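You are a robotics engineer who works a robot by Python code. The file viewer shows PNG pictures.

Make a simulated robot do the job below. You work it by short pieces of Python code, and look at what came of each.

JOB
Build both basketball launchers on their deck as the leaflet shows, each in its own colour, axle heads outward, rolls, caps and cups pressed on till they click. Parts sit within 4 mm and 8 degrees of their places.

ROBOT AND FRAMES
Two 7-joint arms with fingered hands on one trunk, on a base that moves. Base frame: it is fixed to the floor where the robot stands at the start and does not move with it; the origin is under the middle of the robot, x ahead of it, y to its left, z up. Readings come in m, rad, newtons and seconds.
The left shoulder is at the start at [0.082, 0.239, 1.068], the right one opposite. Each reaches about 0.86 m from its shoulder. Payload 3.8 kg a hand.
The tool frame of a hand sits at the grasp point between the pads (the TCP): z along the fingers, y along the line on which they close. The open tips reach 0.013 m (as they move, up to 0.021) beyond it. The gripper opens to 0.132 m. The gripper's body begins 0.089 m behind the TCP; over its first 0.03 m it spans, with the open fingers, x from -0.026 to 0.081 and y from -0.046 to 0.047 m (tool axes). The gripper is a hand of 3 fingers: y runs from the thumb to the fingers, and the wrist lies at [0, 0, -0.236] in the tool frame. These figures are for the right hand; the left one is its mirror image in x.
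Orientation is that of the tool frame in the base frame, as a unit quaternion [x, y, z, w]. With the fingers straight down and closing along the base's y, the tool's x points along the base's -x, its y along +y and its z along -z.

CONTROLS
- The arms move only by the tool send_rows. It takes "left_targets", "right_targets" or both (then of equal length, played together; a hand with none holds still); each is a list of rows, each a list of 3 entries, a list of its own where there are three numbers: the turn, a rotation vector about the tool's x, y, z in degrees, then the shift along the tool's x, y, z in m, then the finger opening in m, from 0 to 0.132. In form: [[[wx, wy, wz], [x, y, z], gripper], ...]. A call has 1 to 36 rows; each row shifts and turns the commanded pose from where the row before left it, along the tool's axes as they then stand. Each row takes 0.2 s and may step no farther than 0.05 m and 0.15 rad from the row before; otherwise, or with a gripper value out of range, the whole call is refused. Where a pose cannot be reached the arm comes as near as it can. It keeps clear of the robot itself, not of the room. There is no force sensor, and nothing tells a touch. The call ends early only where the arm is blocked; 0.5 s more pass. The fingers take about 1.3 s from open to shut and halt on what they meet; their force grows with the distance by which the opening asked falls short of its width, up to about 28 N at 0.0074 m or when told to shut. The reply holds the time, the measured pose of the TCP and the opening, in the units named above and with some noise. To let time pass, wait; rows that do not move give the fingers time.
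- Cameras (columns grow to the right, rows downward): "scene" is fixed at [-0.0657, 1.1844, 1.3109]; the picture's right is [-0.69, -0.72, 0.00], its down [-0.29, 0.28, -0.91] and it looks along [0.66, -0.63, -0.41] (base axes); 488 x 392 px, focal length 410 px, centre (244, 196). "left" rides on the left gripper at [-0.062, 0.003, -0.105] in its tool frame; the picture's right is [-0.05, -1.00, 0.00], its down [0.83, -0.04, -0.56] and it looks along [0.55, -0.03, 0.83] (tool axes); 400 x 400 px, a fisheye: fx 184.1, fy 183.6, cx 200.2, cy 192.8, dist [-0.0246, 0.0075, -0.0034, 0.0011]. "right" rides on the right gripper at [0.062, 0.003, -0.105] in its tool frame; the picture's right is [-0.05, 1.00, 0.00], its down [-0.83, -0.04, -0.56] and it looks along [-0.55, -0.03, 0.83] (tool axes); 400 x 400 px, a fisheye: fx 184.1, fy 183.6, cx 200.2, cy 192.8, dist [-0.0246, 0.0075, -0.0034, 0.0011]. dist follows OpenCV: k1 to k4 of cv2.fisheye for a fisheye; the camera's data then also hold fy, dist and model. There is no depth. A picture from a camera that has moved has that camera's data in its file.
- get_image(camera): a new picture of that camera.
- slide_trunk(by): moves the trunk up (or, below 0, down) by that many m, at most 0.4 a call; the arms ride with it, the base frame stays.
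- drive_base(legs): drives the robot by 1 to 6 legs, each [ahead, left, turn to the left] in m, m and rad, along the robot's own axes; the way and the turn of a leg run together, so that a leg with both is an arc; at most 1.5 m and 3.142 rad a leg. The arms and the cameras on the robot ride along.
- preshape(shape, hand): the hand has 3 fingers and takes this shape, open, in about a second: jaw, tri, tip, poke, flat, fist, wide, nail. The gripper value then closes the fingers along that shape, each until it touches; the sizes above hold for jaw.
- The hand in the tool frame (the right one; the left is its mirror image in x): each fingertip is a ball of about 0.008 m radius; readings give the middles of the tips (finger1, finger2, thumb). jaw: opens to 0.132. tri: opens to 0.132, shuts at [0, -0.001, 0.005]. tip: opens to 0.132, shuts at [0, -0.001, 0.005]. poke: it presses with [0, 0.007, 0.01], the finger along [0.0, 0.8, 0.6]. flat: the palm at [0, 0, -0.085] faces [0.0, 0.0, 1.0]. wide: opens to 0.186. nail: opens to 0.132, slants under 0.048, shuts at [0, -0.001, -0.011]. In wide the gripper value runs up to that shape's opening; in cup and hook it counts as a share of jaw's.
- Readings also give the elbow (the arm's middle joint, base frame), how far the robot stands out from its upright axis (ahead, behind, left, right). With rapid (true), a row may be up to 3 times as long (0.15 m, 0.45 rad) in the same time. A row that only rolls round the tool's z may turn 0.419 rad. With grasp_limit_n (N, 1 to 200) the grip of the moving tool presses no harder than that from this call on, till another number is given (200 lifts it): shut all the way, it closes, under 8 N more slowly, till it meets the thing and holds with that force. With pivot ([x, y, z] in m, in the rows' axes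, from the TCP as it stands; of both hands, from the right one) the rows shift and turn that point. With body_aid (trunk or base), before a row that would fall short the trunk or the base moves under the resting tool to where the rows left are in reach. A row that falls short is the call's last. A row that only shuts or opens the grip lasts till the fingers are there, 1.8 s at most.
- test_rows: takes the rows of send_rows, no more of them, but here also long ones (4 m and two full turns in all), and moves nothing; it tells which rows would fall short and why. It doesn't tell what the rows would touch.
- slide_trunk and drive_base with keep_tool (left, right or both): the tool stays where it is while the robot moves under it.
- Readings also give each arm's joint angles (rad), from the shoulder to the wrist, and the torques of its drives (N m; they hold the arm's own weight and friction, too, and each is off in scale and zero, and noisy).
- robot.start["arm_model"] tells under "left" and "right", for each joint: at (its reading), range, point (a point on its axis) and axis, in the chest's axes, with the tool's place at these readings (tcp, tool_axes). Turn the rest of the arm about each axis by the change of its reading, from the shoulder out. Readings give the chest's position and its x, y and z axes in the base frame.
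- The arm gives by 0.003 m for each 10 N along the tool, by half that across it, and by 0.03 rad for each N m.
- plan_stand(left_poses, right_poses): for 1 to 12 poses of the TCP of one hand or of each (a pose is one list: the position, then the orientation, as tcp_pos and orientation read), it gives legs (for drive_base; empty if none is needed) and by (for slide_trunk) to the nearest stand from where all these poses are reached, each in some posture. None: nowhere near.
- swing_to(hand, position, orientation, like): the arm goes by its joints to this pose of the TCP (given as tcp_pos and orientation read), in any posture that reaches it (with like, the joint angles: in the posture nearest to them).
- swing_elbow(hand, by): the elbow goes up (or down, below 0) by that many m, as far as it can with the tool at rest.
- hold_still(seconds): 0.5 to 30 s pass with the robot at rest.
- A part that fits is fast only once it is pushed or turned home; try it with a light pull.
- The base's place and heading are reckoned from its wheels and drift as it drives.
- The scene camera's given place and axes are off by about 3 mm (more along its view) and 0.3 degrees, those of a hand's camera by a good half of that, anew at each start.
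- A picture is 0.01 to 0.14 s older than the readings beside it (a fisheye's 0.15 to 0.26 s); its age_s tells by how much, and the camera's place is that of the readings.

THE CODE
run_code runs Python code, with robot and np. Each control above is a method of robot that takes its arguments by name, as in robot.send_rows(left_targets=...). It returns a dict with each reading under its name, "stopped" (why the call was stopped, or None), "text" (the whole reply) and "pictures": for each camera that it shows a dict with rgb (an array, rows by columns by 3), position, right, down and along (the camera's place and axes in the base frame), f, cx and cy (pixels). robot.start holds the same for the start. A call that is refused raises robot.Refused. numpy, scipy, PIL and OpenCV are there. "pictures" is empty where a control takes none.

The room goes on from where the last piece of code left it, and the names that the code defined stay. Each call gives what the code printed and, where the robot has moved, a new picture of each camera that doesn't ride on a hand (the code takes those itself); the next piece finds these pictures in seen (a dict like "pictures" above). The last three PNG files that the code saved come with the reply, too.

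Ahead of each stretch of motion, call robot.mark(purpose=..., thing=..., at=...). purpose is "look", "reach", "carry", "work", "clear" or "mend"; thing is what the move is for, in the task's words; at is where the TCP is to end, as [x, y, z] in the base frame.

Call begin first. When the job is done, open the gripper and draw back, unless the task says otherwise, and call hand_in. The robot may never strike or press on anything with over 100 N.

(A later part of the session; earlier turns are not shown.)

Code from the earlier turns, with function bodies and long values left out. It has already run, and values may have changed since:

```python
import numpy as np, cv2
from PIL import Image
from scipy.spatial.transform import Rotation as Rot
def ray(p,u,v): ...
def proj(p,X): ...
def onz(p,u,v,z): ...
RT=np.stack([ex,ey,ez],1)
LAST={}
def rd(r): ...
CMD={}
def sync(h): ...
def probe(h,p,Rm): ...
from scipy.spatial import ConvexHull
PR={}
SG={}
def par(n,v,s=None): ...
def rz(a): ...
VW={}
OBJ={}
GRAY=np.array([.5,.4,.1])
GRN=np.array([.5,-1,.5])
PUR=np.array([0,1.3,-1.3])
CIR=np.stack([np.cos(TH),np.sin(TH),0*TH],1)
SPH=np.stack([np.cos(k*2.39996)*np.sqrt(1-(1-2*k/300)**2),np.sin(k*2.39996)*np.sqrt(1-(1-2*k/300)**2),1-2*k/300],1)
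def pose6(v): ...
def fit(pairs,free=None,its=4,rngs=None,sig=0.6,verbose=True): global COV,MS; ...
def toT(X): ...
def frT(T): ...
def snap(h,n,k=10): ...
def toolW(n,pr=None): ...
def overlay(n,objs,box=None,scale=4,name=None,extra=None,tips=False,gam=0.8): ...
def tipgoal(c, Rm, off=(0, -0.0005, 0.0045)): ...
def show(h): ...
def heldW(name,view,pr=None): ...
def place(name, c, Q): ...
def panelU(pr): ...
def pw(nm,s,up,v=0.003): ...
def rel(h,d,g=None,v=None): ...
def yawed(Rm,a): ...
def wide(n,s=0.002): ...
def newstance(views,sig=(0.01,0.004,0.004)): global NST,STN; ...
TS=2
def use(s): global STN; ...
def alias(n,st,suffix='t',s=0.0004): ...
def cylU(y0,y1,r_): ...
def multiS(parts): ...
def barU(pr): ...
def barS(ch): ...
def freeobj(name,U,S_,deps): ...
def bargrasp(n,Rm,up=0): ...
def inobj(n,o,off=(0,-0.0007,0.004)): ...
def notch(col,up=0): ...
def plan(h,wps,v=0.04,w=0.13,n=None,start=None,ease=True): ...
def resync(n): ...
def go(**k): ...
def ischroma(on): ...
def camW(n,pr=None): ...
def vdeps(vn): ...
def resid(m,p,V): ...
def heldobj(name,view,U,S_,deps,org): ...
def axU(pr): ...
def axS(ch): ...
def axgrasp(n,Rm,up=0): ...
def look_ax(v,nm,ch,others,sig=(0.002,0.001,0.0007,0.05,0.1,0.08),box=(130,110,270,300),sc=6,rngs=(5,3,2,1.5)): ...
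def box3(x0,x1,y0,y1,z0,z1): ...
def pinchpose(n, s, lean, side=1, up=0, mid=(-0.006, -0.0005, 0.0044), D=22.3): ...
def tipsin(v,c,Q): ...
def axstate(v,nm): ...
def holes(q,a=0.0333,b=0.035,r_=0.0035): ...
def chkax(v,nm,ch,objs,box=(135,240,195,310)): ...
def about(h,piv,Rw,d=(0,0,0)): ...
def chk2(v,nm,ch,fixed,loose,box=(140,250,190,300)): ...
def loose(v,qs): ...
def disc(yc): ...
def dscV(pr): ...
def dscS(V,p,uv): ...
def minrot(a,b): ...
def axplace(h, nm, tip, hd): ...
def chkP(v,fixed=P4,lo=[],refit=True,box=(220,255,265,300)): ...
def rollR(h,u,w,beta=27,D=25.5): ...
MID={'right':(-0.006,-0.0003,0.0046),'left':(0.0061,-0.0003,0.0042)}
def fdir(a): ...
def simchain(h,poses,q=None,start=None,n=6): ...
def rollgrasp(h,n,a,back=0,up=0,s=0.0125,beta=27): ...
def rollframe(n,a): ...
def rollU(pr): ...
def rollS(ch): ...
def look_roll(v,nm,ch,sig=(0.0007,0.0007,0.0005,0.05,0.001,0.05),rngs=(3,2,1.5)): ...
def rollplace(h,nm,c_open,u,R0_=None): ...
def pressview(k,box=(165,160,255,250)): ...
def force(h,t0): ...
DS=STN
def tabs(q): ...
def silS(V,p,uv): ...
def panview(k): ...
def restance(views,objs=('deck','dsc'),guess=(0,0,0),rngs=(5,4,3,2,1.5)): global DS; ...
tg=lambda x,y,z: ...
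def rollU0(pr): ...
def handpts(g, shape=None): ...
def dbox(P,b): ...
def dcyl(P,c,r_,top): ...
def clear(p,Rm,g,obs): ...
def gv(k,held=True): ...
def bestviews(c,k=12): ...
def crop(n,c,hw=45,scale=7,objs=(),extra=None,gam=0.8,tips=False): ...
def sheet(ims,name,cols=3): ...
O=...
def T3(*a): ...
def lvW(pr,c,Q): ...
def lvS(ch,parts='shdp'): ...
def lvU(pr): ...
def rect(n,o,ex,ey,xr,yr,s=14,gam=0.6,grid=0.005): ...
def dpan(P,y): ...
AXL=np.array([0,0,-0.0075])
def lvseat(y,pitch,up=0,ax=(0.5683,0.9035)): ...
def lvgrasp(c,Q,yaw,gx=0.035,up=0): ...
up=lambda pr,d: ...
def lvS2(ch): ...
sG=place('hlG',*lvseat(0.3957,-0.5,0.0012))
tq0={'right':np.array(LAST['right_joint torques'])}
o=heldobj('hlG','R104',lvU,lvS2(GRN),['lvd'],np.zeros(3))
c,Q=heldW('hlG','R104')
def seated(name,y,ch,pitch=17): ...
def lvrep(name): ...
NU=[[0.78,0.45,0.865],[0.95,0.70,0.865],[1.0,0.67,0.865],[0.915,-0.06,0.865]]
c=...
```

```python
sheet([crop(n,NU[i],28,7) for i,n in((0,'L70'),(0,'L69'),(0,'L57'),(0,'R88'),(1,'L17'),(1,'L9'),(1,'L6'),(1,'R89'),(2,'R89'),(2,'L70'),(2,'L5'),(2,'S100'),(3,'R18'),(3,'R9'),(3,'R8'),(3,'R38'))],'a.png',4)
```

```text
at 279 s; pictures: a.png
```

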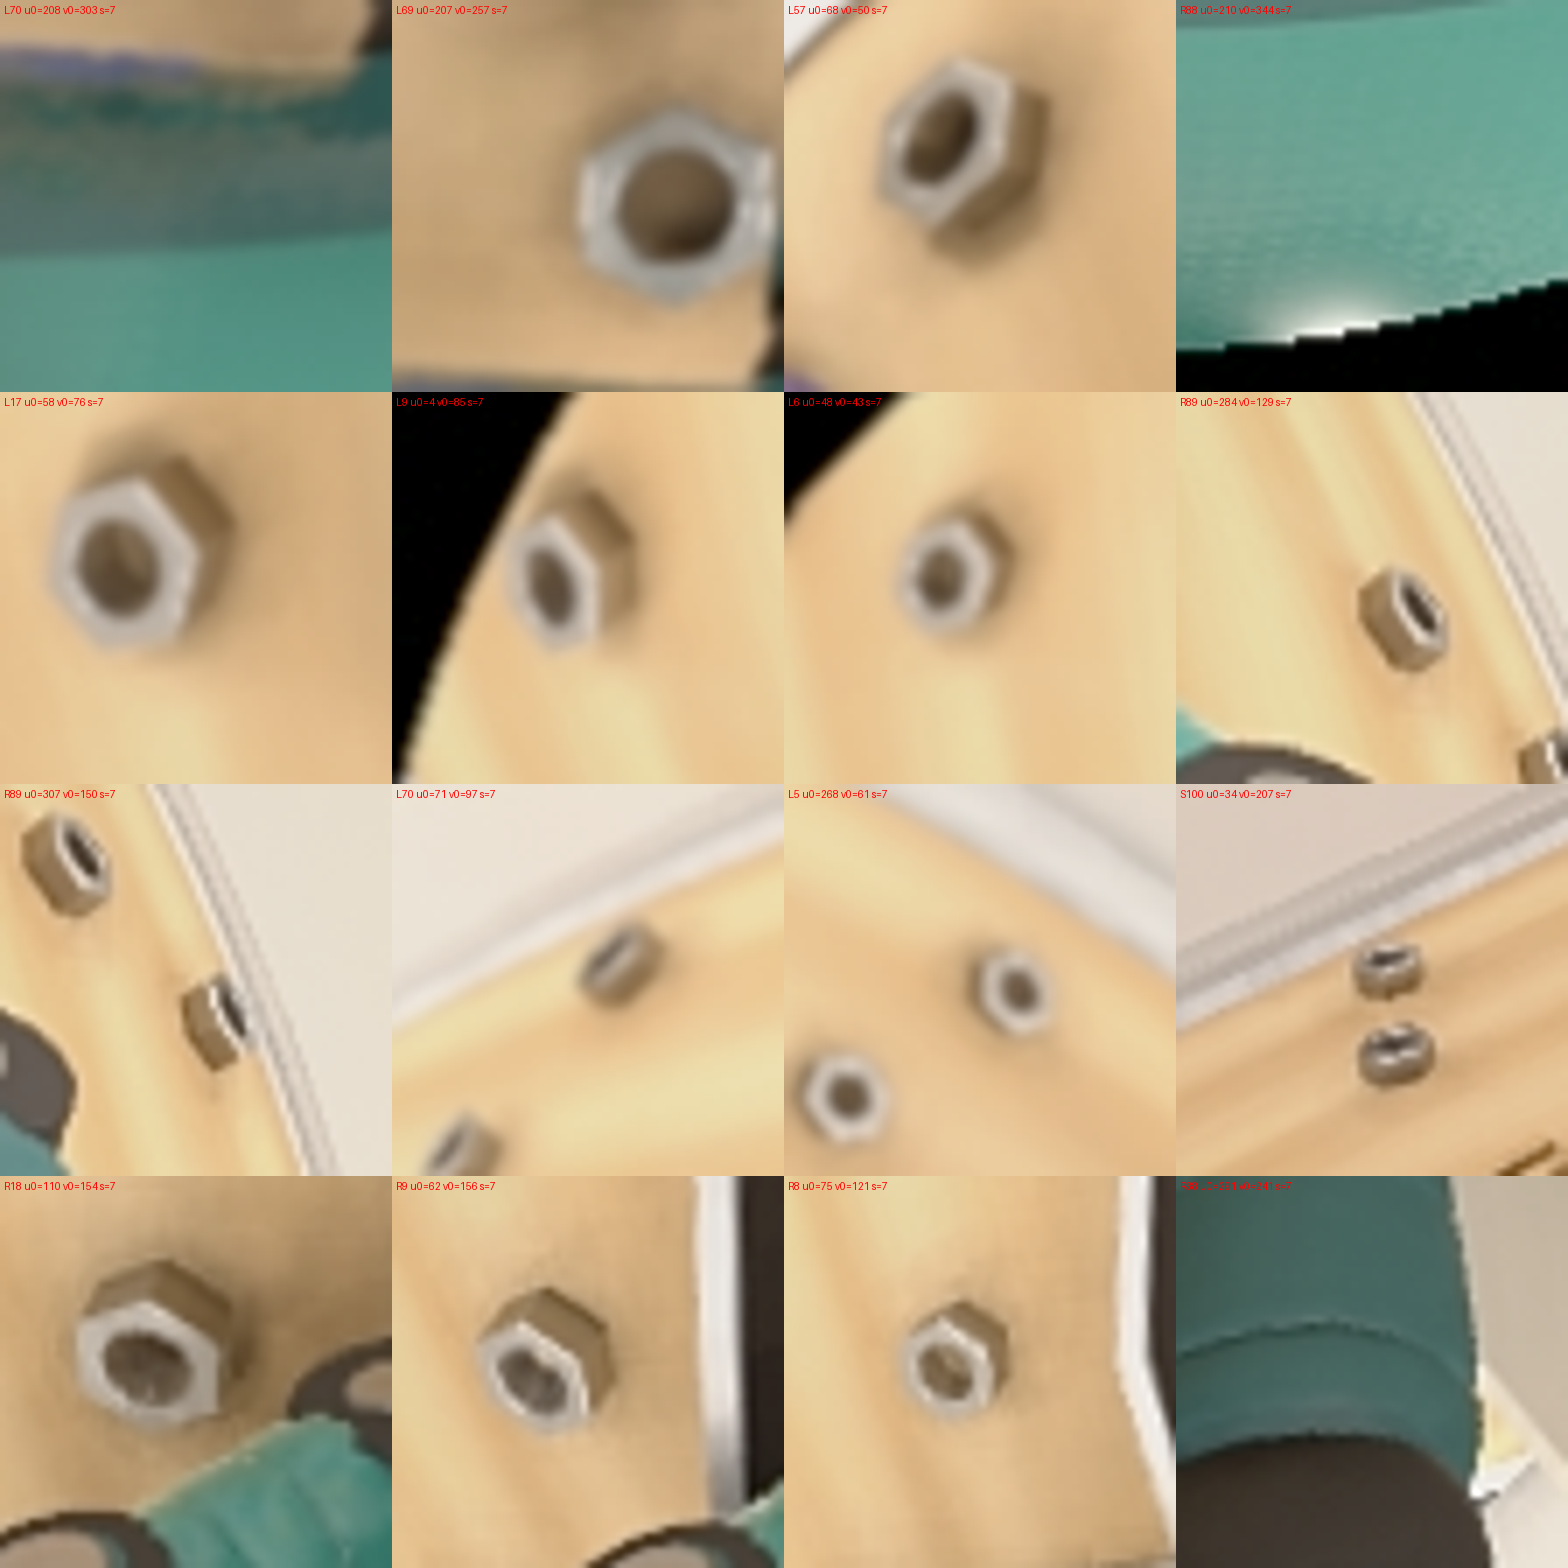

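```python
par('nd',[0.019,0.009,0.006],0.003)
A6=np.radians(30+60*np.arange(6));HX=np.stack([np.cos(A6),np.sin(A6),0*A6],1)/np.cos(np.pi/6)/2
def nutU(pr):
    af,h,rb=pr['nd']   # origin: middle of the top face; flats face +-x
    return np.vstack([HX*af,HX*af-[0,0,h],CIR*rb,[[0,0,0],[0,0,-h/2]]])
NB=np.array([0.6,0.1,-1.0])
def nutS(V,p,uv,bottom=True):
    out=[(i,(i+1)%6,32,NB) for i in range(6)]+[(12+i,12+(i+1)%20,32,np.array([0.1,0.3,0.6])) for i in range(20)]
    if bottom:
        h=ConvexHull(uv[:12]).vertices
        out+=[(h[i],h[(i+1)%len(h)],33,GRAY) for i in range(len(h)) if h[i]>=6 or h[(i+1)%len(h)]>=6]
    return out
def tnut(n):
    OBJ[n]=([n,'nd','zt'],lambda pr:nutU(pr)@rz(pr[n][2]).T+[pr[n][0],pr[n][1],pr['zt'][0]+pr['nd'][1]],nutS)
O.update({'L69':(207,257,7),'L57':(68,50,7),'L17':(58,76,7),'L9':(4,85,7),'L6':(48,43,7),'R89':(307,150,7),'L70':(71,97,7),'L5':(268,61,7),'S100':(34,207,7),'R18':(110,154,7),'R9':(62,156,7),'R8':(75,121,7)})
t=[T3(('L69',284,203),('L57',156,137)),T3(('L17',118,175),('L9',158,195),('L6',156,187),('R89',82,70),('L5',65,313)),T3(('R89',228,222),('L70',222,165),('L5',235,205),('S100',210,175)),T3(('R18',146,192),('R9',140,202),('R8',164,193))]
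for i,x in enumerate(t):
    print(x);par('nut%d'%(i+1),np.r_[x[0][:2],0],[0.003,0.003,1]);tnut('nut%d'%(i+1))
NV={1:['L69','L57','L56','S100'],2:['L17','L9','L6','R89','L5','S100'],3:['R89','R88','L70','L5','S100'],4:['R18','R9','R8','R17']}
for i in NV:
    n='nut%d'%i;best=None;x0=PR[n].copy()
    for a in range(0,60,10):
        PR[n]=np.r_[x0[:2],np.radians(a)];SG[n][0][2]=PR[n][2]
        fit([(v,n) for v in NV[i]],free=lambda m:m==n,its=3,rngs=[2,1.5,1.5],verbose=False);e=np.mean(np.minimum(np.abs(np.concatenate([m['r'] for m in MS])),0.8))
        if best is None or e<best[0]: best=(e,PR[n].copy())
    PR[n]=best[1];SG[n][0][2]=PR[n][2]
fit([(v,'nut%d'%i) for i in NV for v in NV[i]],free=lambda m:m[:3]=='nut' or m=='nd',its=3,rngs=[2,1.5,1.5])
for i in NV: print(i,np.round(PR['nut%d'%i][:2],4),np.round(np.degrees(PR['nut%d'%i][2])%60,1))
print(PR['nd'])
sheet([crop(n,np.r_[PR['nut%d'%i][:2],0.865],22,8,['nut%d'%i]) for i in NV for n in NV[i][:4]],'a.png',4)
```

```text
(array([0.7807, 0.4407, 0.8686]), [array([0., 0.]), array([-0.,  0.])])
(array([0.9562, 0.6947, 0.8687]), [array([1. , 0.4]), array([-1.5, -0.6]), array([-0.1, -0. ]), array([-0.5, -0.2]), array([-0.2, -0.1])])
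(array([1.0037, 0.6619, 0.8686]), [array([0.3, 0.7]), array([-0.5,  0.7]), array([-0. , -0.4]), array([-0.1, -0.1])])
(array([ 0.9196, -0.0654,  0.8705]), [array([0.4, 0.6]), array([ 0.5, -0.6]), array([-0.6,  0. ])])
L69 nut1:63/0.44 | dv [0.5 0.4 0.  1.8 0.6 0.8]
L57 nut1:57/0.25 | dv [-0.2 -0.5 -0.6 -0.5  0.5 -0.6]
L56 nut1:51/0.24 | dv [-1.   0.3  0.6  0.6 -0.1  0.7]
S100 nut1:30/0.48 nut2:33/0.39 nut3:34/0.31 | dv [0. 0. 0. 0. 0. 0.]
L17 nut2:63/0.39 | dv [-0.4  0.2  0.6  0.6  1.9  0.1]
L9 nut2:20/1.64 | dv [-2.3  2.  -0.6  2.6  3.1  0.6]
L6 nut2:45/0.40 | dv [-1.5  0.7  0.4  1.8  0.9  3.5]
R89 nut2:41/0.32 nut3:36/0.26 | dv [-0.5  0.6 -0.4  0.7  1.2  0.2]
L5 nut2:38/0.17 nut3:39/0.19 | dv [ 0.4 -1.7 -1.3 -0.2 -1.1  0.4]
R88 nut3:34/0.30 | dv [-0.7  0.4  0.1  1.2  1.   0.4]
L70 nut3:31/0.29 | dv [ 0.5  1.1 -0.   2.5 -0.9  1.9]
R18 nut4:53/0.37 | dv [ 0.3  0.1  0.2 -0.  -0.9 -0. ]
R9 nut4:49/1.27 | dv [ 2.9  3.5 -0.4  2.8  0.1  2.8]
R8 nut4:43/0.16 | dv [-3.6 -3.4  1.3 -1.9  1.8  0.1]
R17 nut4:42/0.28 | dv [-0.5 -0.5  0.2 -0.  -0.8 -0.1]
1 [0.7805 0.4409] 34.5
2 [0.9563 0.6945] 28.0
3 [1.0029 0.6612] 48.9
4 [ 0.9202 -0.0645] 43.6
[0.0191 0.0094 0.0062]
at 279 s; pictures: a.png
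```

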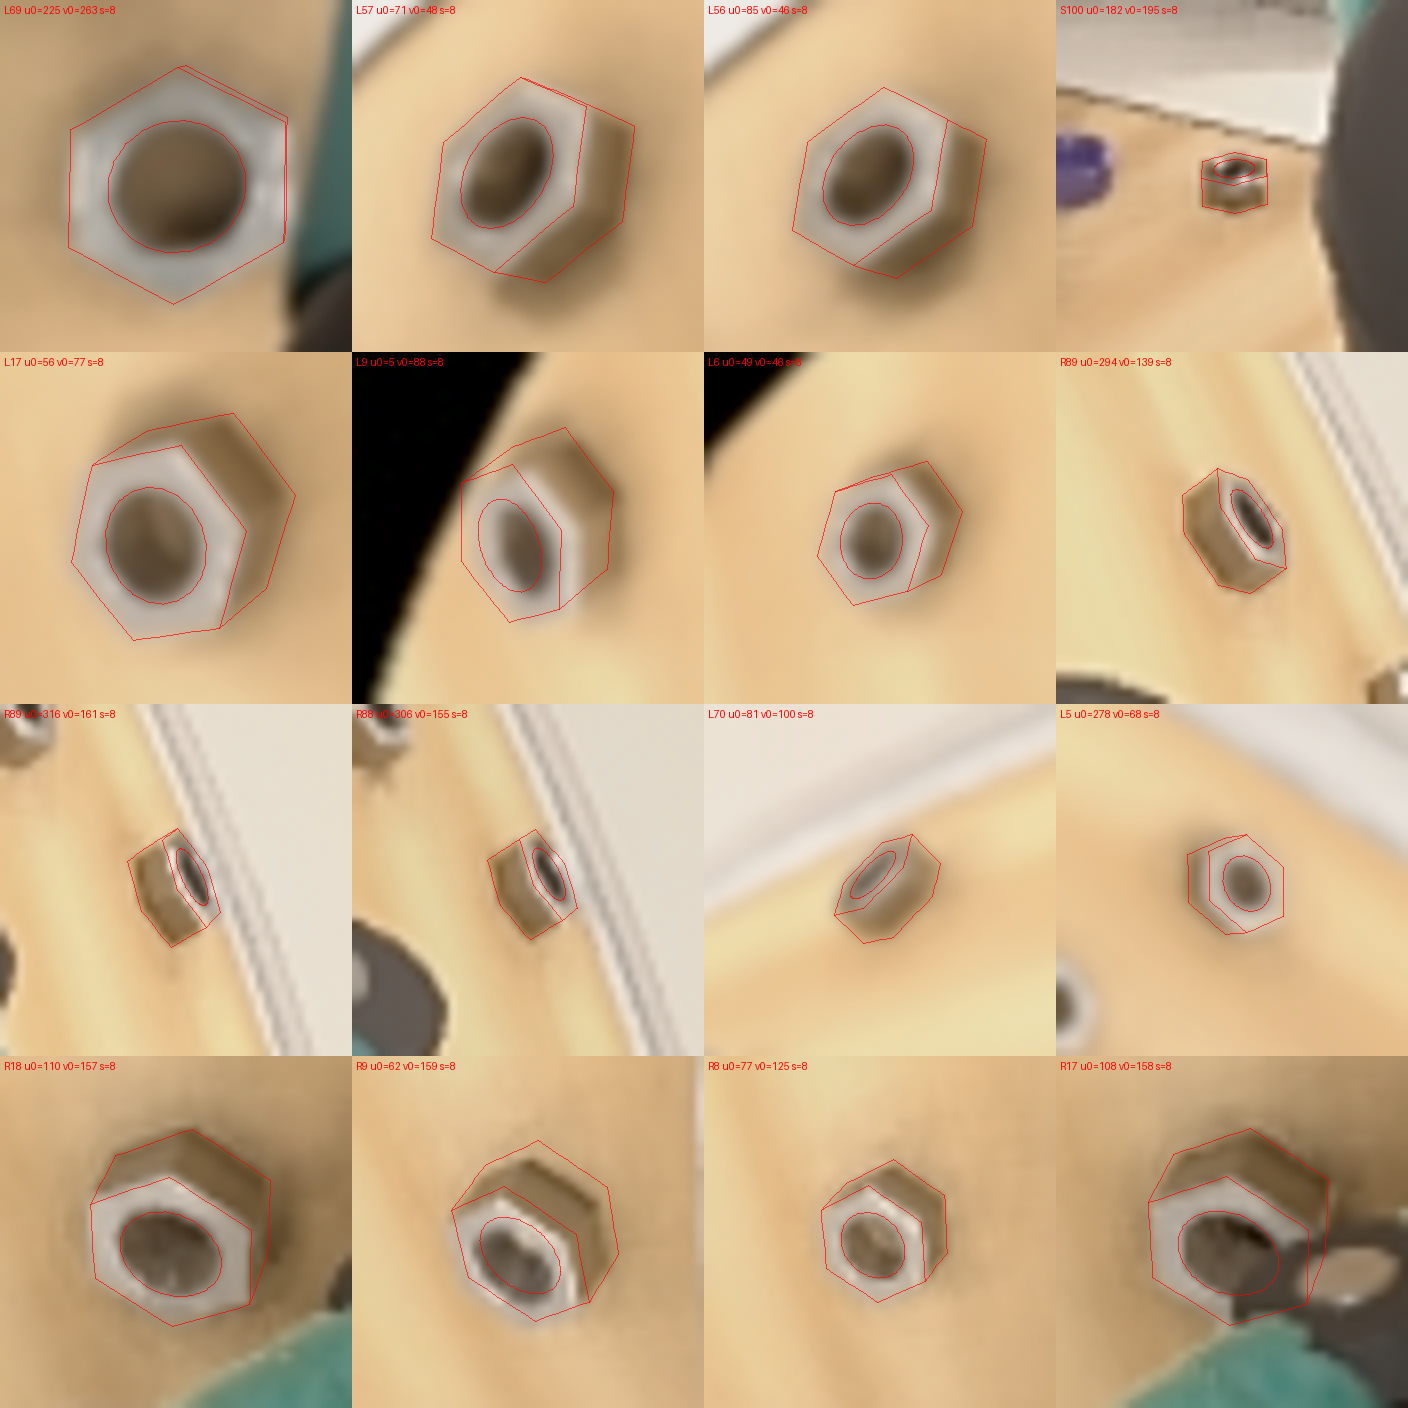

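```python
DN=np.array([0,0,-1.0])
def uaz(a): return np.array([np.cos(np.radians(a)),np.sin(np.radians(a)),0])
print(MID)
NM={'right':np.array([-0.006,-0.0002,0.0045]),'left':np.array([0.006,-0.0002,0.0045])}
def nutgrasp(h,n,az,tilt,zc=0.0075,D=21.5):
    a=np.degrees(PR[n][2])-90;a=a+60*np.round((az-a)/60)
    Rm=rollR(h,uaz(a),DN,-tilt,D);return tipgoal(np.r_[PR[n][:2],PR['zt'][0]+zc],Rm,NM[h]),Rm
use(TS);g4=nutgrasp('right','nut4',13,22);w4=frT(np.array([0.73,-0.075,0.965]))
use(DS)
sP=place('hlP',*lvseat(0.185,0))
robot.mark(purpose='clear',thing='green lever',at=w4.tolist())
go(right=[rel('right',[0,0,0.02],v=0.012),rel('right',[0,0,0.055],0.026)],rest=0,quiet=True)
robot.mark(purpose='carry',thing='purple lever',at=sP[0].tolist())
k=dict(right=[(w4,g4[1],0.03)],left=[(sP[0]+RT@[0,0.10,0.055],sP[1],None),(sP[0]+RT@[0,0.015,0.047],sP[1],None),(sP[0]+RT@[0,0,0.018],sP[1],None,0.015)])
if go(test=True,**k):
    go(**k);snap('right','R106');snap('left','L106')
    SG['v_L106'][1][:]=[0.0015]*3+[0.004]*3
    fit([('L106',x) for x in ['deck','dsc','qPo','qPi']],free=lambda n:n=='v_L106',its=5,rngs=[4,3,2,1.5,1.5])
    o=heldobj('hlP','L106',lvU,lvS2(PUR),['lvd'],np.zeros(3))
    fit([('L106',o)],free=lambda m:m=='hlP',its=4,rngs=[4,3,2,1.5]);print(np.round(PR['hlP'][:3]*1000,1),np.round(np.degrees(PR['hlP'][3:]),1))
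    c,Q=heldW('hlP','L106');print(np.round(c,4),np.round(c+Q@AXL,4),np.round(np.degrees(Rot.from_matrix(Q).as_rotvec()),1))
    overlay('L106',[o,'deck','dsc','qPo','qPi','sxP','srP','sbP'],(110,60,300,280),6,'a.png',gam=0.7)
```

```text
{'right': (-0.006, -0.0003, 0.0046), 'left': (0.0061, -0.0003, 0.0042)}
19 rows: ['every row is in reach']
left t 284.3 at [603.2 183.  930.8] err [ 0.9 -1.8 -0.5] rot [-0.11 -0.13  0.2 ] grip 0.014 
    q [1.632, 0.197, -1.211, 1.405, -1.703, 1.606, -0.063] tq [16.1, 3.26, 6.39, 0.62, 0.03, -0.03, 0.0] 
    tips [[-11.8, 14.6, 5.1], [12.1, 14.3, 5.3], [0.7, -15.4, 3.8]]
right t 284.3 at [741.9 -77.6 966.7] err [ 2.5 -1.1  1.7] rot [-0.06  0.14  0.38] grip 0.0294 
    q [1.096, 1.489, -0.935, 1.723, -1.618, 1.141, -1.676] tq [10.96, 9.26, 5.57, -0.25, -0.11, -0.54, -0.09] 
    tips [[12.0, 23.4, 5.4], [-12.2, 23.4, 4.9], [-0.9, -24.5, 4.3]]
L106 deck:109/0.25 dsc:63/0.41 qPo:51/0.17 qPi:18/0.18 | dv [ 0.5 -1.3  0.2 -0.3  0.3 -2.1]
L106 hlP@L106:92/0.19 | dv [ 0.5 -1.3  0.2 -0.3  0.3 -2.1]
[33.6  0.2  2.8] [ 0.  -0.6 -0.6]
[0.5695 0.182  0.9283] [0.5696 0.1818 0.9208] [-0.9 -0.9  0.1]
at 284 s; pictures: scene, a.png
```

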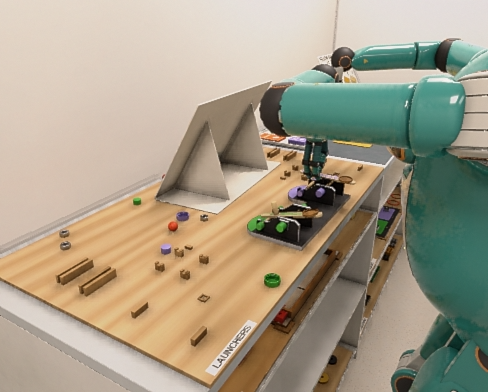

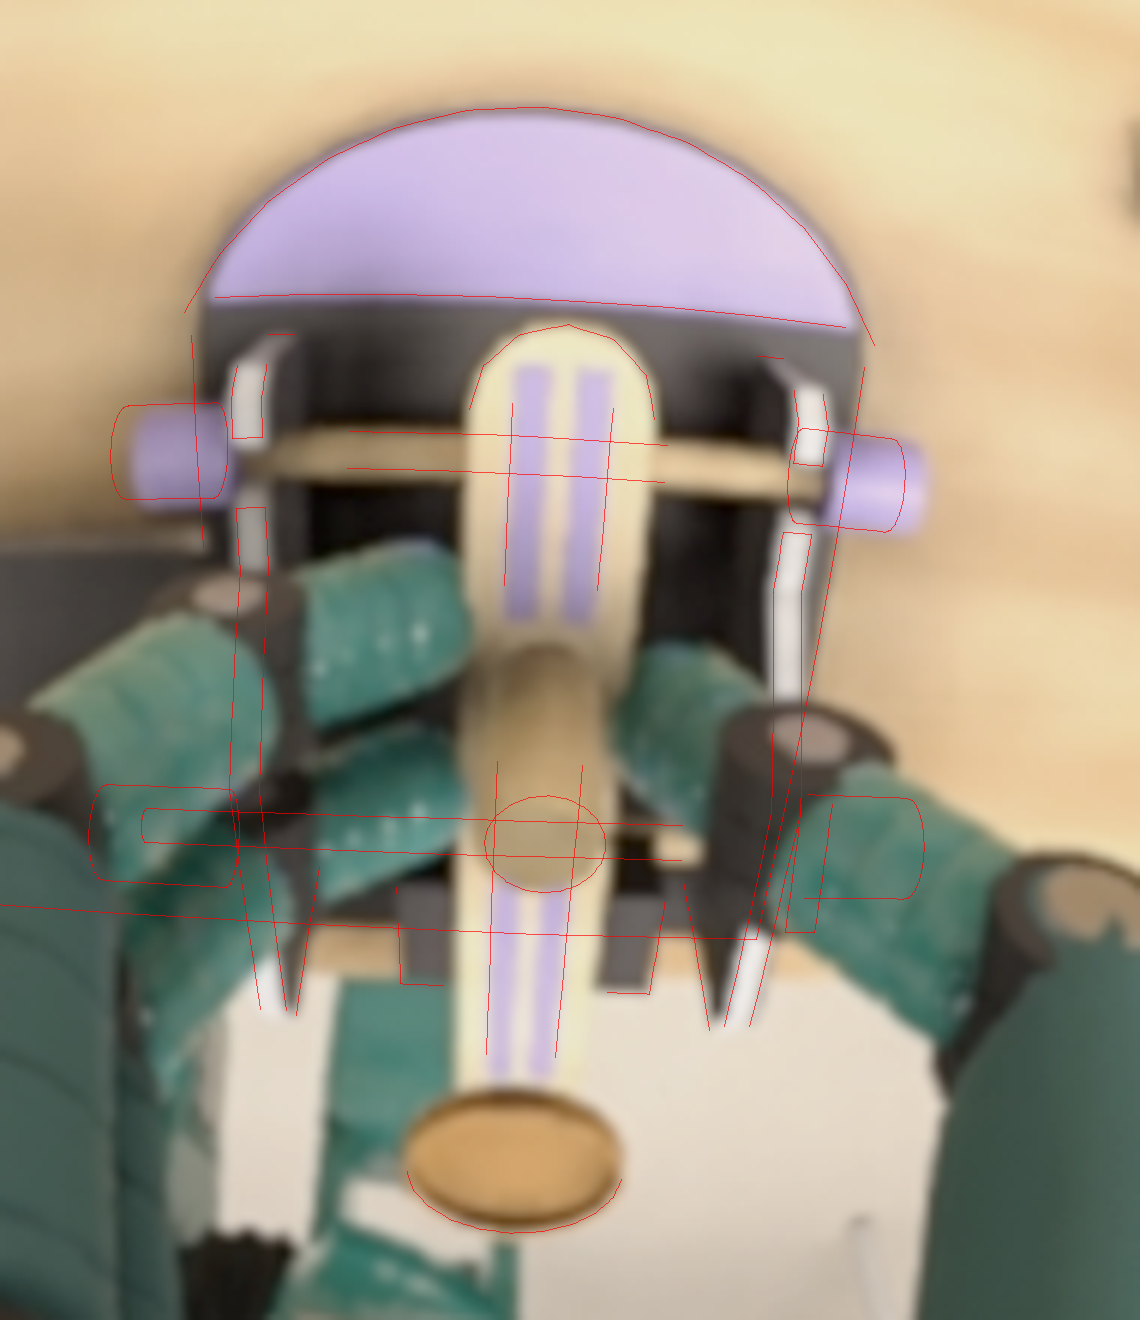

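```python
resync('L106')
sP=place('hlP',*lvseat(0.1849,-0.5,0.0012,(0.5684,0.9035)))
tq0={'left':np.array(LAST['left_joint torques'])}
go(left=[(sP[0]+RT@[0,0,0.009],sP[1],None,0.005),(sP[0],sP[1],None,0.005)]);snap('left','L107');force('left',tq0['left'])
SG['v_L107'][1][:]=[0.0015]*3+[0.004]*3;PR['v_L107'][:]=PR['v_L106']
fit([('L107',x) for x in ['deck','dsc','qPo','qPi']],free=lambda n:n=='v_L107',its=4,rngs=[3,2,1.5,1.5])
o=heldobj('hlP','L107',lvU,lvS2(PUR),['lvd'],np.zeros(3))
fit([('L107',o)],free=lambda m:m=='hlP',its=3,rngs=[3,2,1.5]);c,Q=heldW('hlP','L107');print(np.round(c,4),np.round(c+Q@AXL,4),np.round(np.degrees(Rot.from_matrix(Q).as_rotvec()),1))
overlay('L107',[o,'deck','dsc','qPo','qPi','sxP'],(120,100,290,270),6,'a.png',gam=0.7)
```

```text
resync left [603.  181.9 931. ] d [ 0.7 -3.  -0.3] [-0.17 -0.15  0.05]
left t 285.8 at [604.  186.  915.1] err [2.1 1.3 0.3] rot [ 0.1  -0.    0.09] grip 0.0141 
    q [1.614, 0.185, -1.236, 1.388, -1.712, 1.599, -0.072] tq [16.2, 3.21, 6.28, 0.67, 0.02, -0.02, 0.0] 
    tips [[-11.8, 14.6, 5.1], [12.1, 14.3, 5.3], [0.7, -15.4, 3.8]]
left F [-0.   0.  -0.1] Jy [-0.12  0.37 -0.22 -0.08 -0.02  0.24  0.  ] res [ 0.13 -0.06 -0.09  0.06 -0.01  0.   -0.  ]
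L107 deck:115/0.24 dsc:69/0.46 qPo:56/0.27 qPi:30/0.32 | dv [-0.5 -2.2 -1.4  2.5 -0.4 -1.7]
L107 hlP@L107:93/0.18 | dv [-0.5 -2.2 -1.4  2.5 -0.4 -1.7]
[0.5689 0.1846 0.9117] [0.5689 0.1847 0.9042] [ 0.6  0.1 -0.1]
at 286 s; pictures: scene, a.png
```

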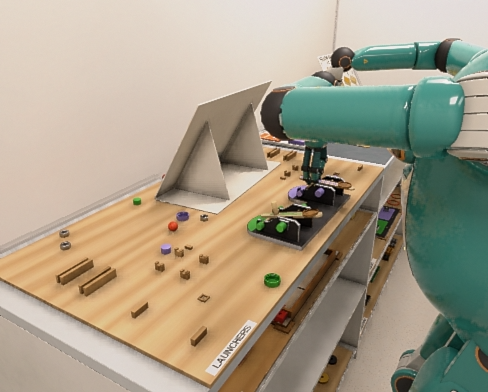

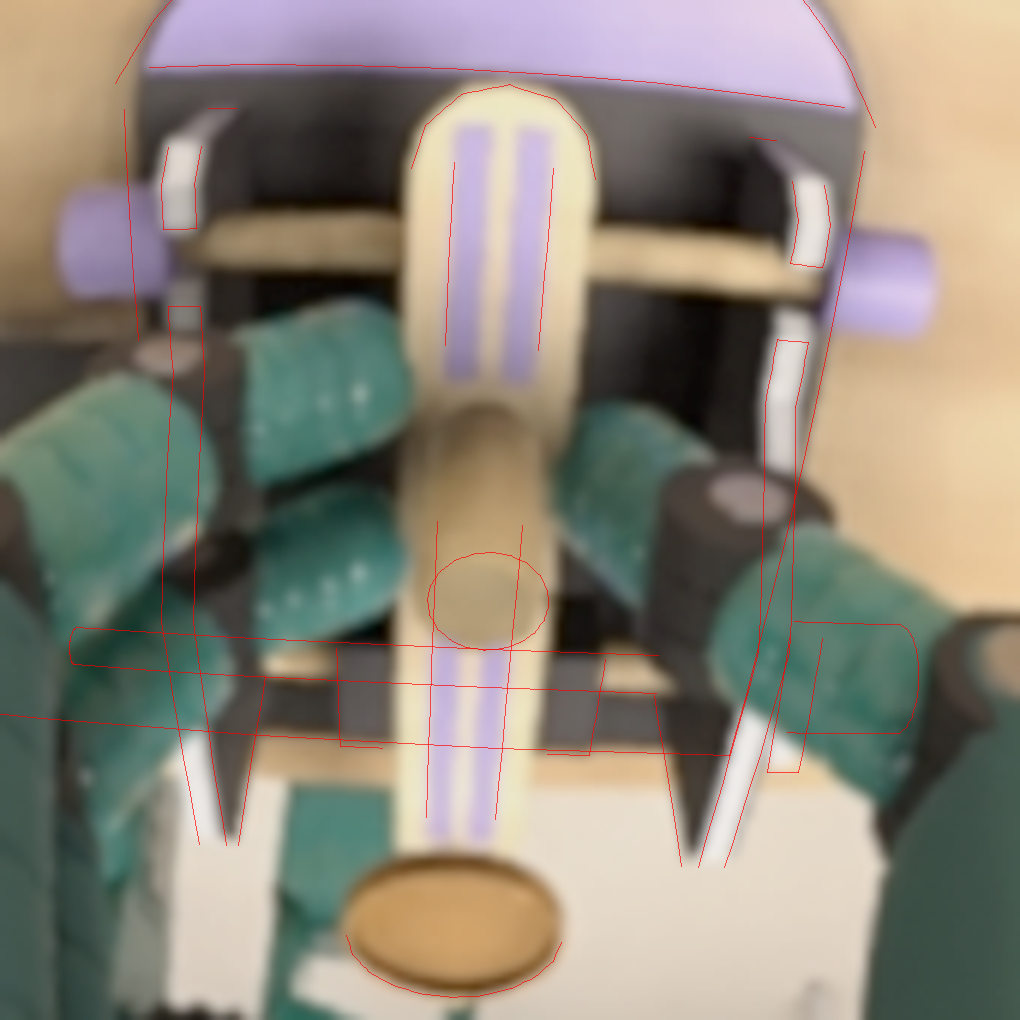

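```python
resync('L107')
robot.mark(purpose='clear',thing='purple lever',at=(CMD['left'][0]+[0,0,0.05]).tolist())
go(grip={'left':0.0215},rest=3);snap('left','L108');snap('scene','S108')
SG['v_L108'][1][:]=[0.0015]*3+[0.004]*3;PR['v_L108'][:]=PR['v_L107']
fit([('L108',x) for x in ['deck','dsc','qPo','qPi']],free=lambda n:n=='v_L108',its=3,rngs=[2,1.5,1.5])
seated('slP',0.185,PUR,16)
fit([('L108','slP')],free=lambda n:n=='slP',its=5,rngs=[5,4,3,2,1.5]);lvrep('slP')
overlay('L108',['slP'],(120,100,290,290),4,'a.png',gam=0.7)
VW['R106']['st']=TS
overlay('R106',['nut4'],None,3,'b.png')
overlay('S108',[],(140,60,320,240),6,'c.png')
```

```text
resync left [602.5 184.5 914.1] d [ 0.6 -0.3 -0.7] [ 0.28 -0.03  0.03]
left t 287.4 at [604.2 186.1 915.2] err [1.6 1.6 1.1] rot [-0.29  0.04  0.06] grip 0.0199 
    q [1.614, 0.185, -1.236, 1.388, -1.712, 1.599, -0.072] tq [16.5, 3.13, 6.18, 0.6, 0.04, 0.01, -0.01] 
    tips [[-13.0, 19.2, 6.9], [12.5, 17.6, 4.7], [0.2, -19.5, 4.7]]
L108 deck:114/0.27 dsc:69/0.47 qPo:57/0.24 qPi:33/0.45 | dv [-0.5 -2.3 -1.3  2.8 -0.1 -1.9]
L108 slP:115/0.18 | dv [-0.5 -2.3 -1.3  2.8 -0.1 -1.9]
slP axle pt [0.5684 0.1848 0.9027] angles [ 0.7 15.3 -0.2] peg top [0.6153 0.1843 0.9285] dish [0.5261 0.1848 0.9221]
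at 287 s; pictures: scene, a.png, b.png, c.png
```

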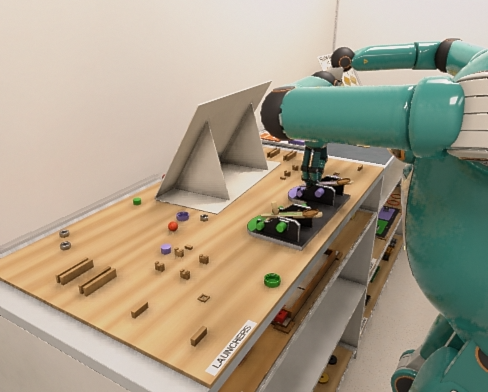

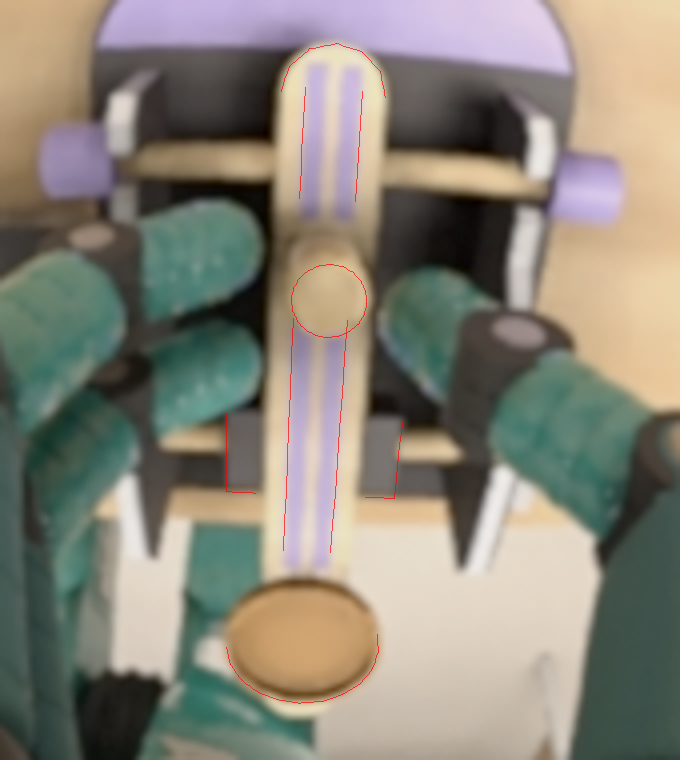

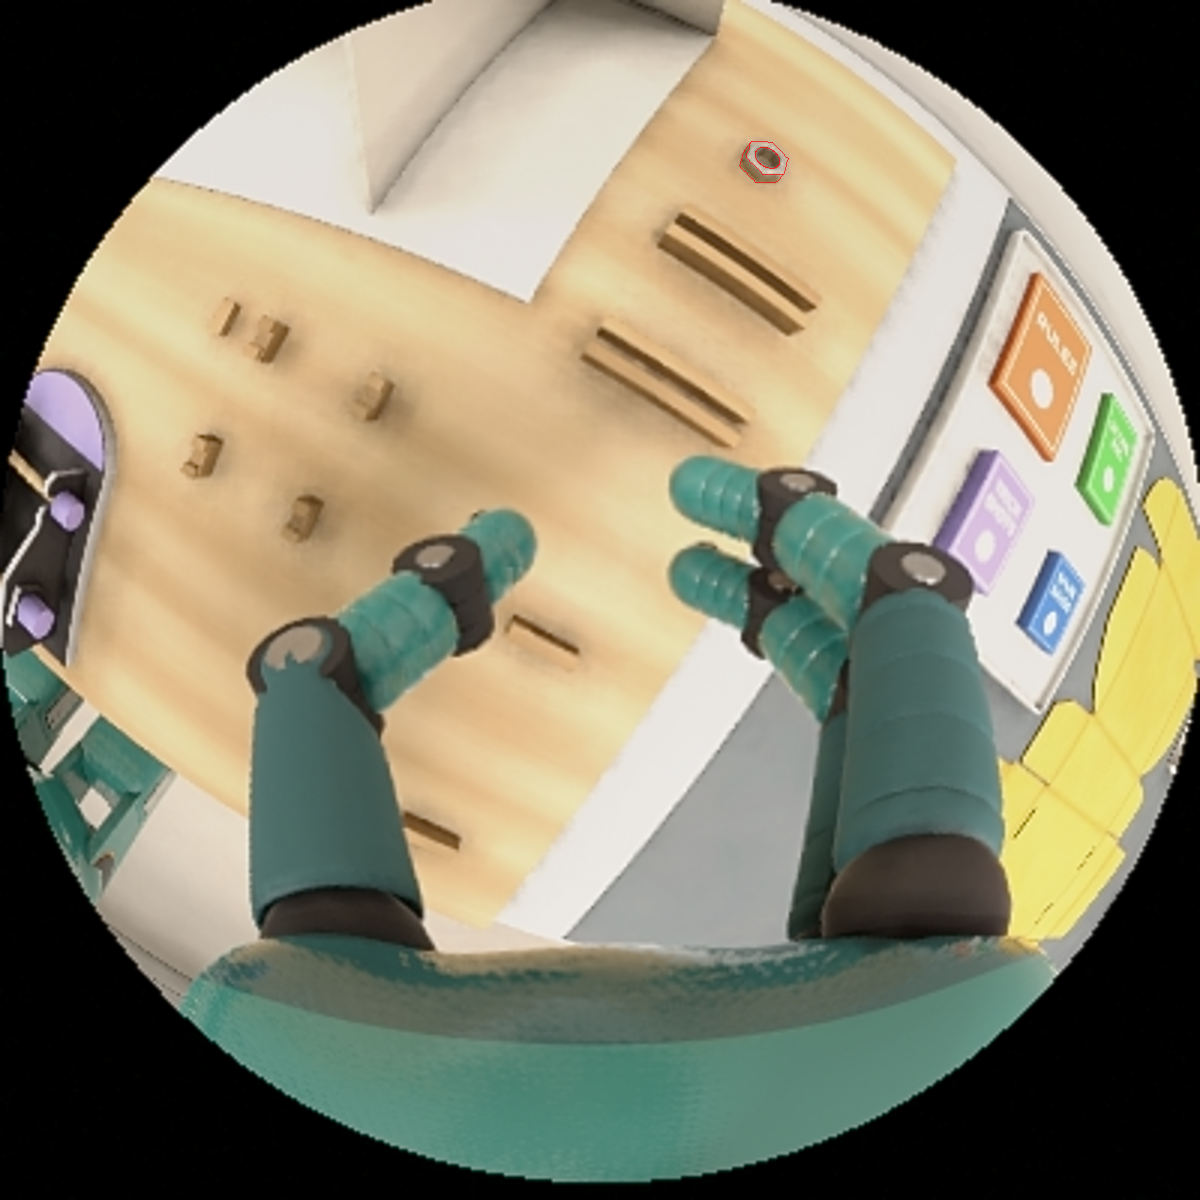

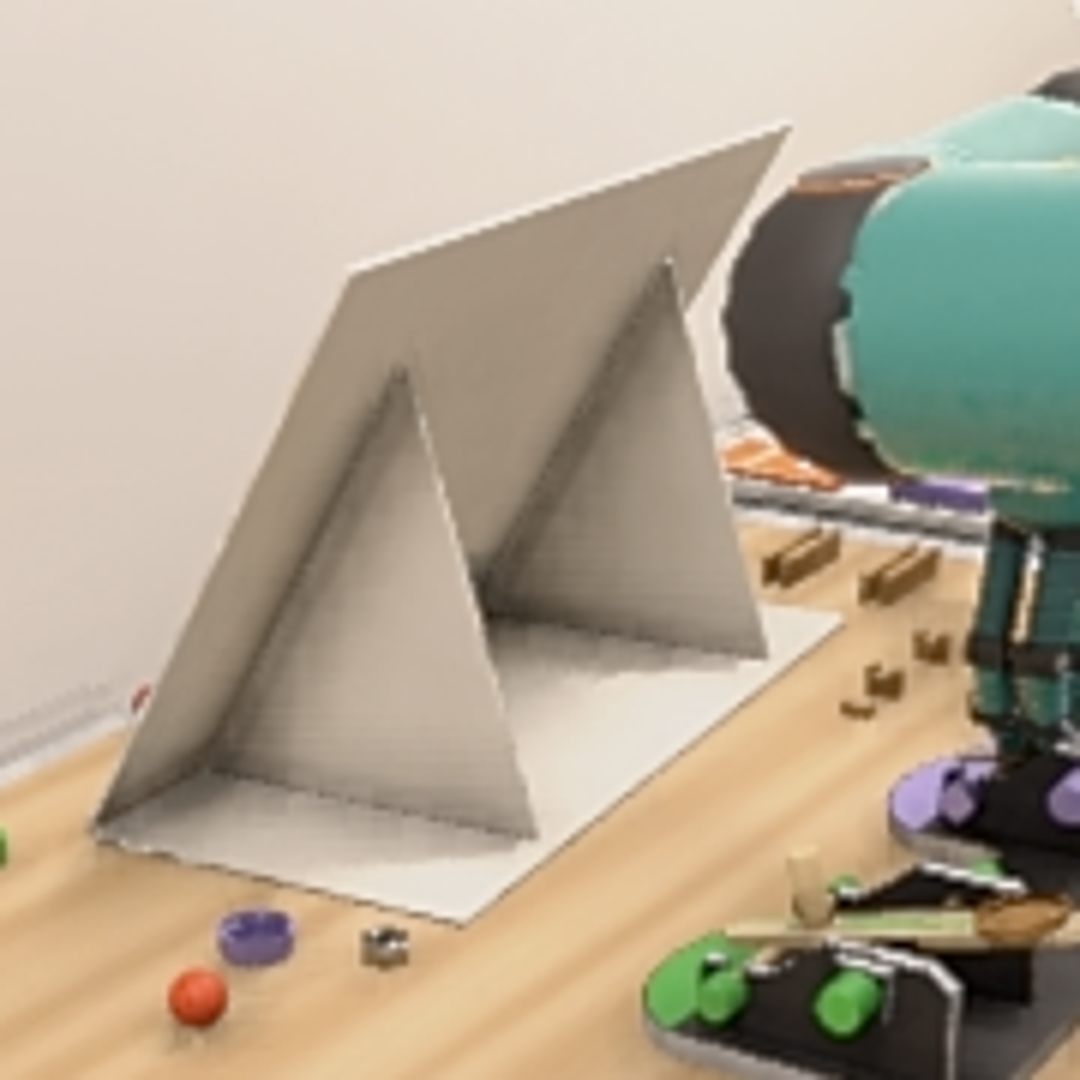

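```python
ps=camW('S108');zt=PR['zt'][0]
f6=lambda u,v:(140+u/6-0.5,60+v/6-0.5)
FL=onz(ps,*f6(465,925),zt);BL=onz(ps,*f6(95,835),zt);FR=onz(camW('R106'),528/3-.5,300/3-.5,zt);BR=onz(camW('R106'),717/3-.5,37/3-.5,zt)
print(FL,BL,FR,BR,onz(ps,*f6(843,620),zt))
TLc=onz(ps,*f6(350,272),1.124);TRc=onz(ps,*f6(792,125),1.124);print(TLc,TRc)
def onplane(p,u,v,o,n):
    d=ray(p,u,v);return p['position']+d*((o-p['position'])@n)/(d@n)
nn=BL-BR;nn/=np.linalg.norm(nn)
TLc=onplane(ps,*f6(350,272),BL,nn);TRc=onplane(ps,*f6(792,125),BR,nn);print(TLc,TRc)
```

```text
[0.7698 0.4007 0.8597] [0.9611 0.4097 0.8597] [ 0.7972 -0.016   0.8597] [ 0.9902 -0.0048  0.8597] [ 0.8005 -0.0184  0.8597]
[0.8087 0.4074 1.124 ] [ 0.8338 -0.0054  1.124 ]
[0.8146 0.3994 1.122 ] [ 0.8389 -0.0154  1.1224]
at 287 s; pictures: none, as the robot has not moved
```

```python
CARD=np.array([[0.961,0.410,0.86],[0.990,-0.005,0.86],[0.837,-0.014,1.123],[0.812,0.402,1.123]])
_s,_t=np.meshgrid(np.linspace(0,1,85),np.linspace(0,1,60))
CP=((CARD[0]*(1-_s[...,None])+CARD[1]*_s[...,None])*(1-_t[...,None])+(CARD[3]*(1-_s[...,None])+CARD[2]*_s[...,None])*_t[...,None]).reshape(-1,3)
from scipy.spatial import cKDTree
CT=cKDTree(CP)
def armpts(h,p,Rm,g,el=None):
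    s=1 if h=='right' else -1
    H=np.vstack([handpts(g)]+[[0,0,z,0.048] for z in np.linspace(-0.115,-0.2,5)]+[[s*0.07,0,-0.115,0.026],[s*0.05,0,-0.135,0.022],[0,0,-0.236,0.055]])
    P=toT(p+H[:,:3]@Rm.T);r=H[:,3]
    if el is not None:
        F=P[-1]+np.linspace(0,1,10)[:,None]*(el-P[-1]);P=np.vstack([P,F]);r=np.r_[r,np.linspace(0.05,0.062,10)]
    return P,r
def cardclear(h,p,Rm,g,el=None):
    P,r=armpts(h,p,Rm,g,el);d=CT.query(P)[0]-r;i=np.argmin(d);return round(d[i]*1000,1),int(i),len(P)
resync('L108')
go(left=[rel('left',[0,0,0.02],v=0.012),rel('left',[0,0.0,0.055],0.026),rel('left',[0.02,0.10,0.08],0.026)],rest=0,quiet=True)
robot.mark(purpose='reach',thing='nuts',at=frT(np.array([1.003,0.661,0.868])).tolist())
r=rd(robot.slide_trunk(by=-0.10,keep_tool='both'));print(r['stopped'])
for h in('left','right'): g=CMD[h][2];sync(h);CMD[h][2]=g;show(h)
use(TS)
g3=nutgrasp('left','nut3',19,32);g4=nutgrasp('right','nut4',13,22);g1=nutgrasp('right','nut1',4,24);g2=nutgrasp('left','nut2',0,26)
print(cardclear('left',*g3,0.026),cardclear('right',*g4,0.026,np.array([0.55,-0.15,1.07])),cardclear('right',*g1,0.026,np.array([0.5,0.2,1.05])),cardclear('left',*g2,0.026))
simchain('left',[up(g3,0.05),g3]);simchain('right',[up(g4,0.05),g4]);print(probe('left',*g3),probe('right',*g4))
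```

```text
resync left [602.6 184.6 914.3] d [0.  0.1 0.3] [-0.04  0.02 -0.  ]
None
left t 291.4 at [623.3 287.6 996.2] err [0. 0. 0.] rot [0. 0. 0.] grip 0.024 
    q [2.03, 0.567, -0.89, 1.756, -1.435, 1.972, 0.091] tq [15.9, 2.99, 5.74, -0.66, -0.04, -0.07, -0.03] 
    tips [[-11.8, 21.2, 5.8], [11.3, 20.9, 5.5], [0.1, -21.1, 3.8]]
right t 291.4 at [742.1 -77.2 967. ] err [0. 0. 0.] rot [0. 0. 0.] grip 0.0294 
    q [1.375, 1.803, -0.709, 1.88, -1.405, 1.293, -1.66] tq [8.41, 9.36, 5.46, -0.92, -0.1, -0.33, -0.11] 
    tips [[12.0, 23.4, 5.4], [-12.2, 23.4, 4.9], [-0.9, -24.5, 4.3]]
(np.float64(164.3), 61, 62) (np.float64(7.5), 59, 72) (np.float64(72.3), 59, 72) (np.float64(219.4), 47, 62)
left [1.006 0.66  0.924] q [ 1.86  0.93 -1.06  0.83 -2.04  1.27 -1.26] worst 0.0001 elbow [0.6  0.68 1.09] turn 32
left [1.006 0.66  0.874] q [ 1.78  0.91 -1.07  0.85 -2.06  1.19 -1.23] worst 0.0000 elbow [0.6  0.69 1.06] turn 0
right [ 0.923 -0.062  0.923] q [ 1.72  1.15 -0.88  1.02 -1.72  1.41 -1.96] worst 0.0000 elbow [ 0.55 -0.12  1.08] turn 0
right [ 0.923 -0.062  0.873] q [ 1.63  1.13 -0.89  1.04 -1.73  1.32 -1.95] worst 0.0000 elbow [ 0.54 -0.12  1.06] turn 0
every row is in reach every row is in reach
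at 291 s; pictures: scene
```

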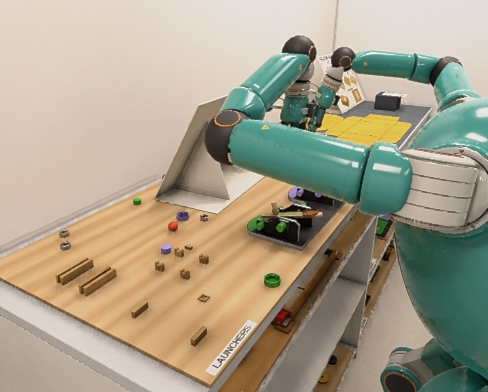

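```python
def sph_lines(p,P,r):
    out=[]
    for c,rr in zip(P,r):
        X=c+rr*SPH;hh=ConvexHull(proj(p,X)).vertices;out.append(X[np.r_[hh,hh[0]]])
    return out
ims=[]
for sv,hv,h in(('S47','L47','left'),('S108','L108','left'),('S100','L99','left')):
    tp,Rm=toolW(hv);P,r=armpts(h,frT(tp),RT@Rm,0.02);ims.append(crop(sv,tp+Rm@[0,0,-0.12],75,5,extra=sph_lines(camW(sv),P[[54,56,58,59,60,61]],r[[54,56,58,59,60,61]])))
sheet(ims,'a.png',3)
snap('right','R109');snap('left','L109');VW['L109']['st']=DS
tp,Rm=toolW('L109');P,r=armpts('left',frT(tp),RT@Rm,0.02);tp2,Rm2=toolW('R109');P2,r2=armpts('right',frT(tp2),RT@Rm2,0.03)
overlay('L109',[],None,3,'b.png',extra=sph_lines(camW('L109'),P2[[54,56,58,59,60,61]],r2[[54,56,58,59,60,61]]))
```

```text
at 291 s; pictures: b.png
```

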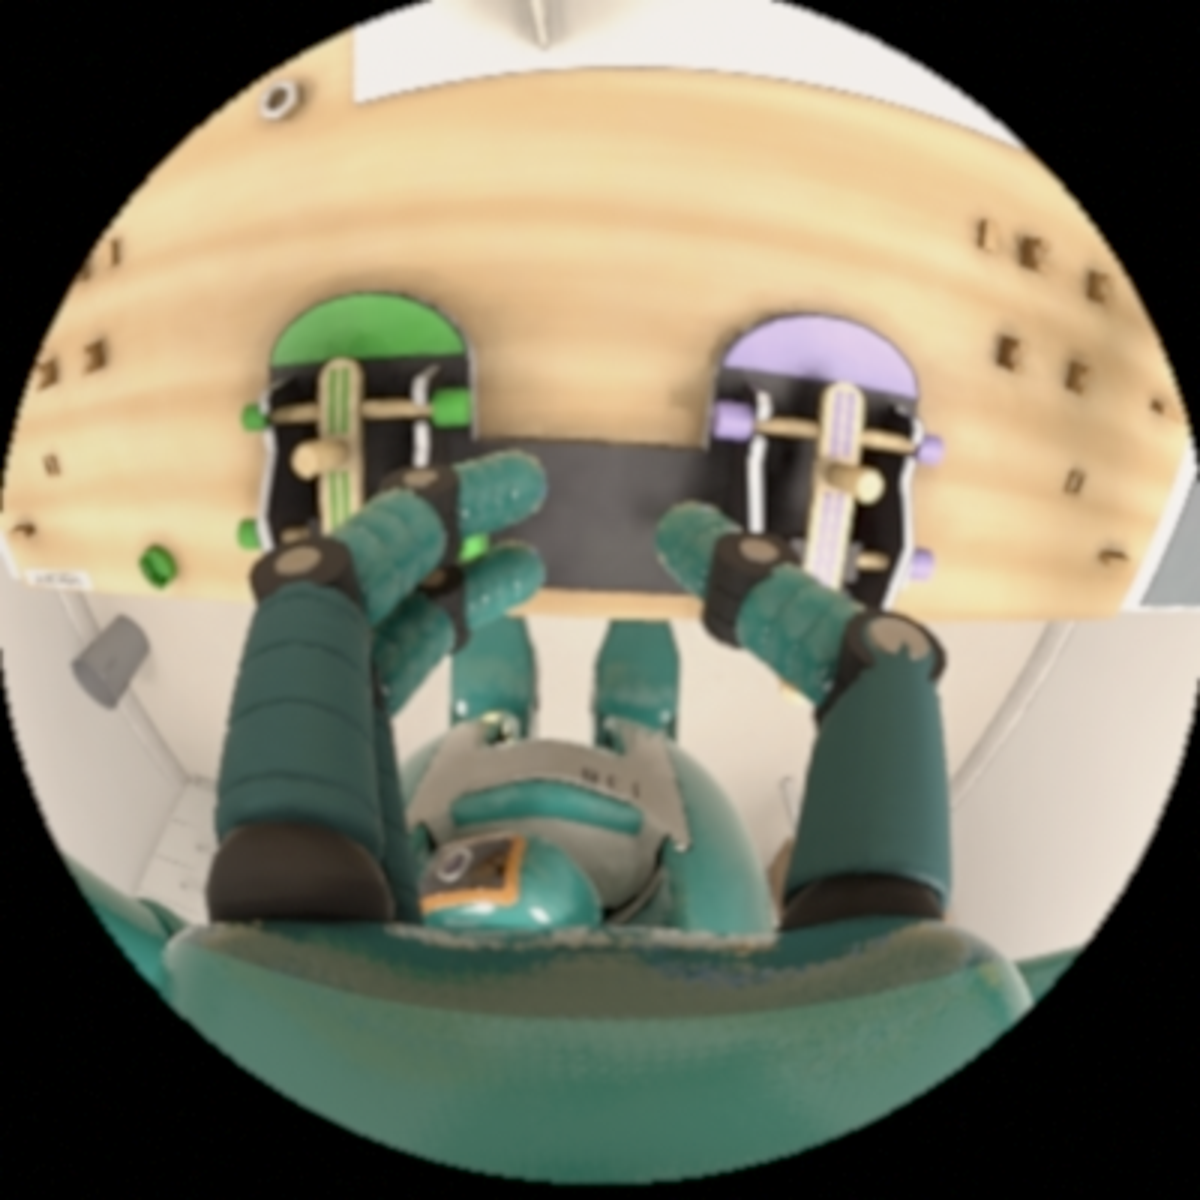

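```python
sheet(ims,'c.png',3)
print([ (n,VW[n]['st']) for n in ('S47','L47','S53','R53','S60','L60')])
```

```text
[('S47', 0), ('L47', 4), ('S53', 0), ('R53', 4), ('S60', 0), ('L60', 5)]
at 291 s; pictures: none, as the robot has not moved
```

View /tmp/c.png

```text
The path /tmp/c.png does not exist. Please provide a valid path.
```

```python
import os;print(os.getcwd(),Image.open('c.png').size)
sheet(ims[:2],'d.png',2)
```

```text
/workdir/runs/start0 (2250, 750)
at 291 s; pictures: d.png
```

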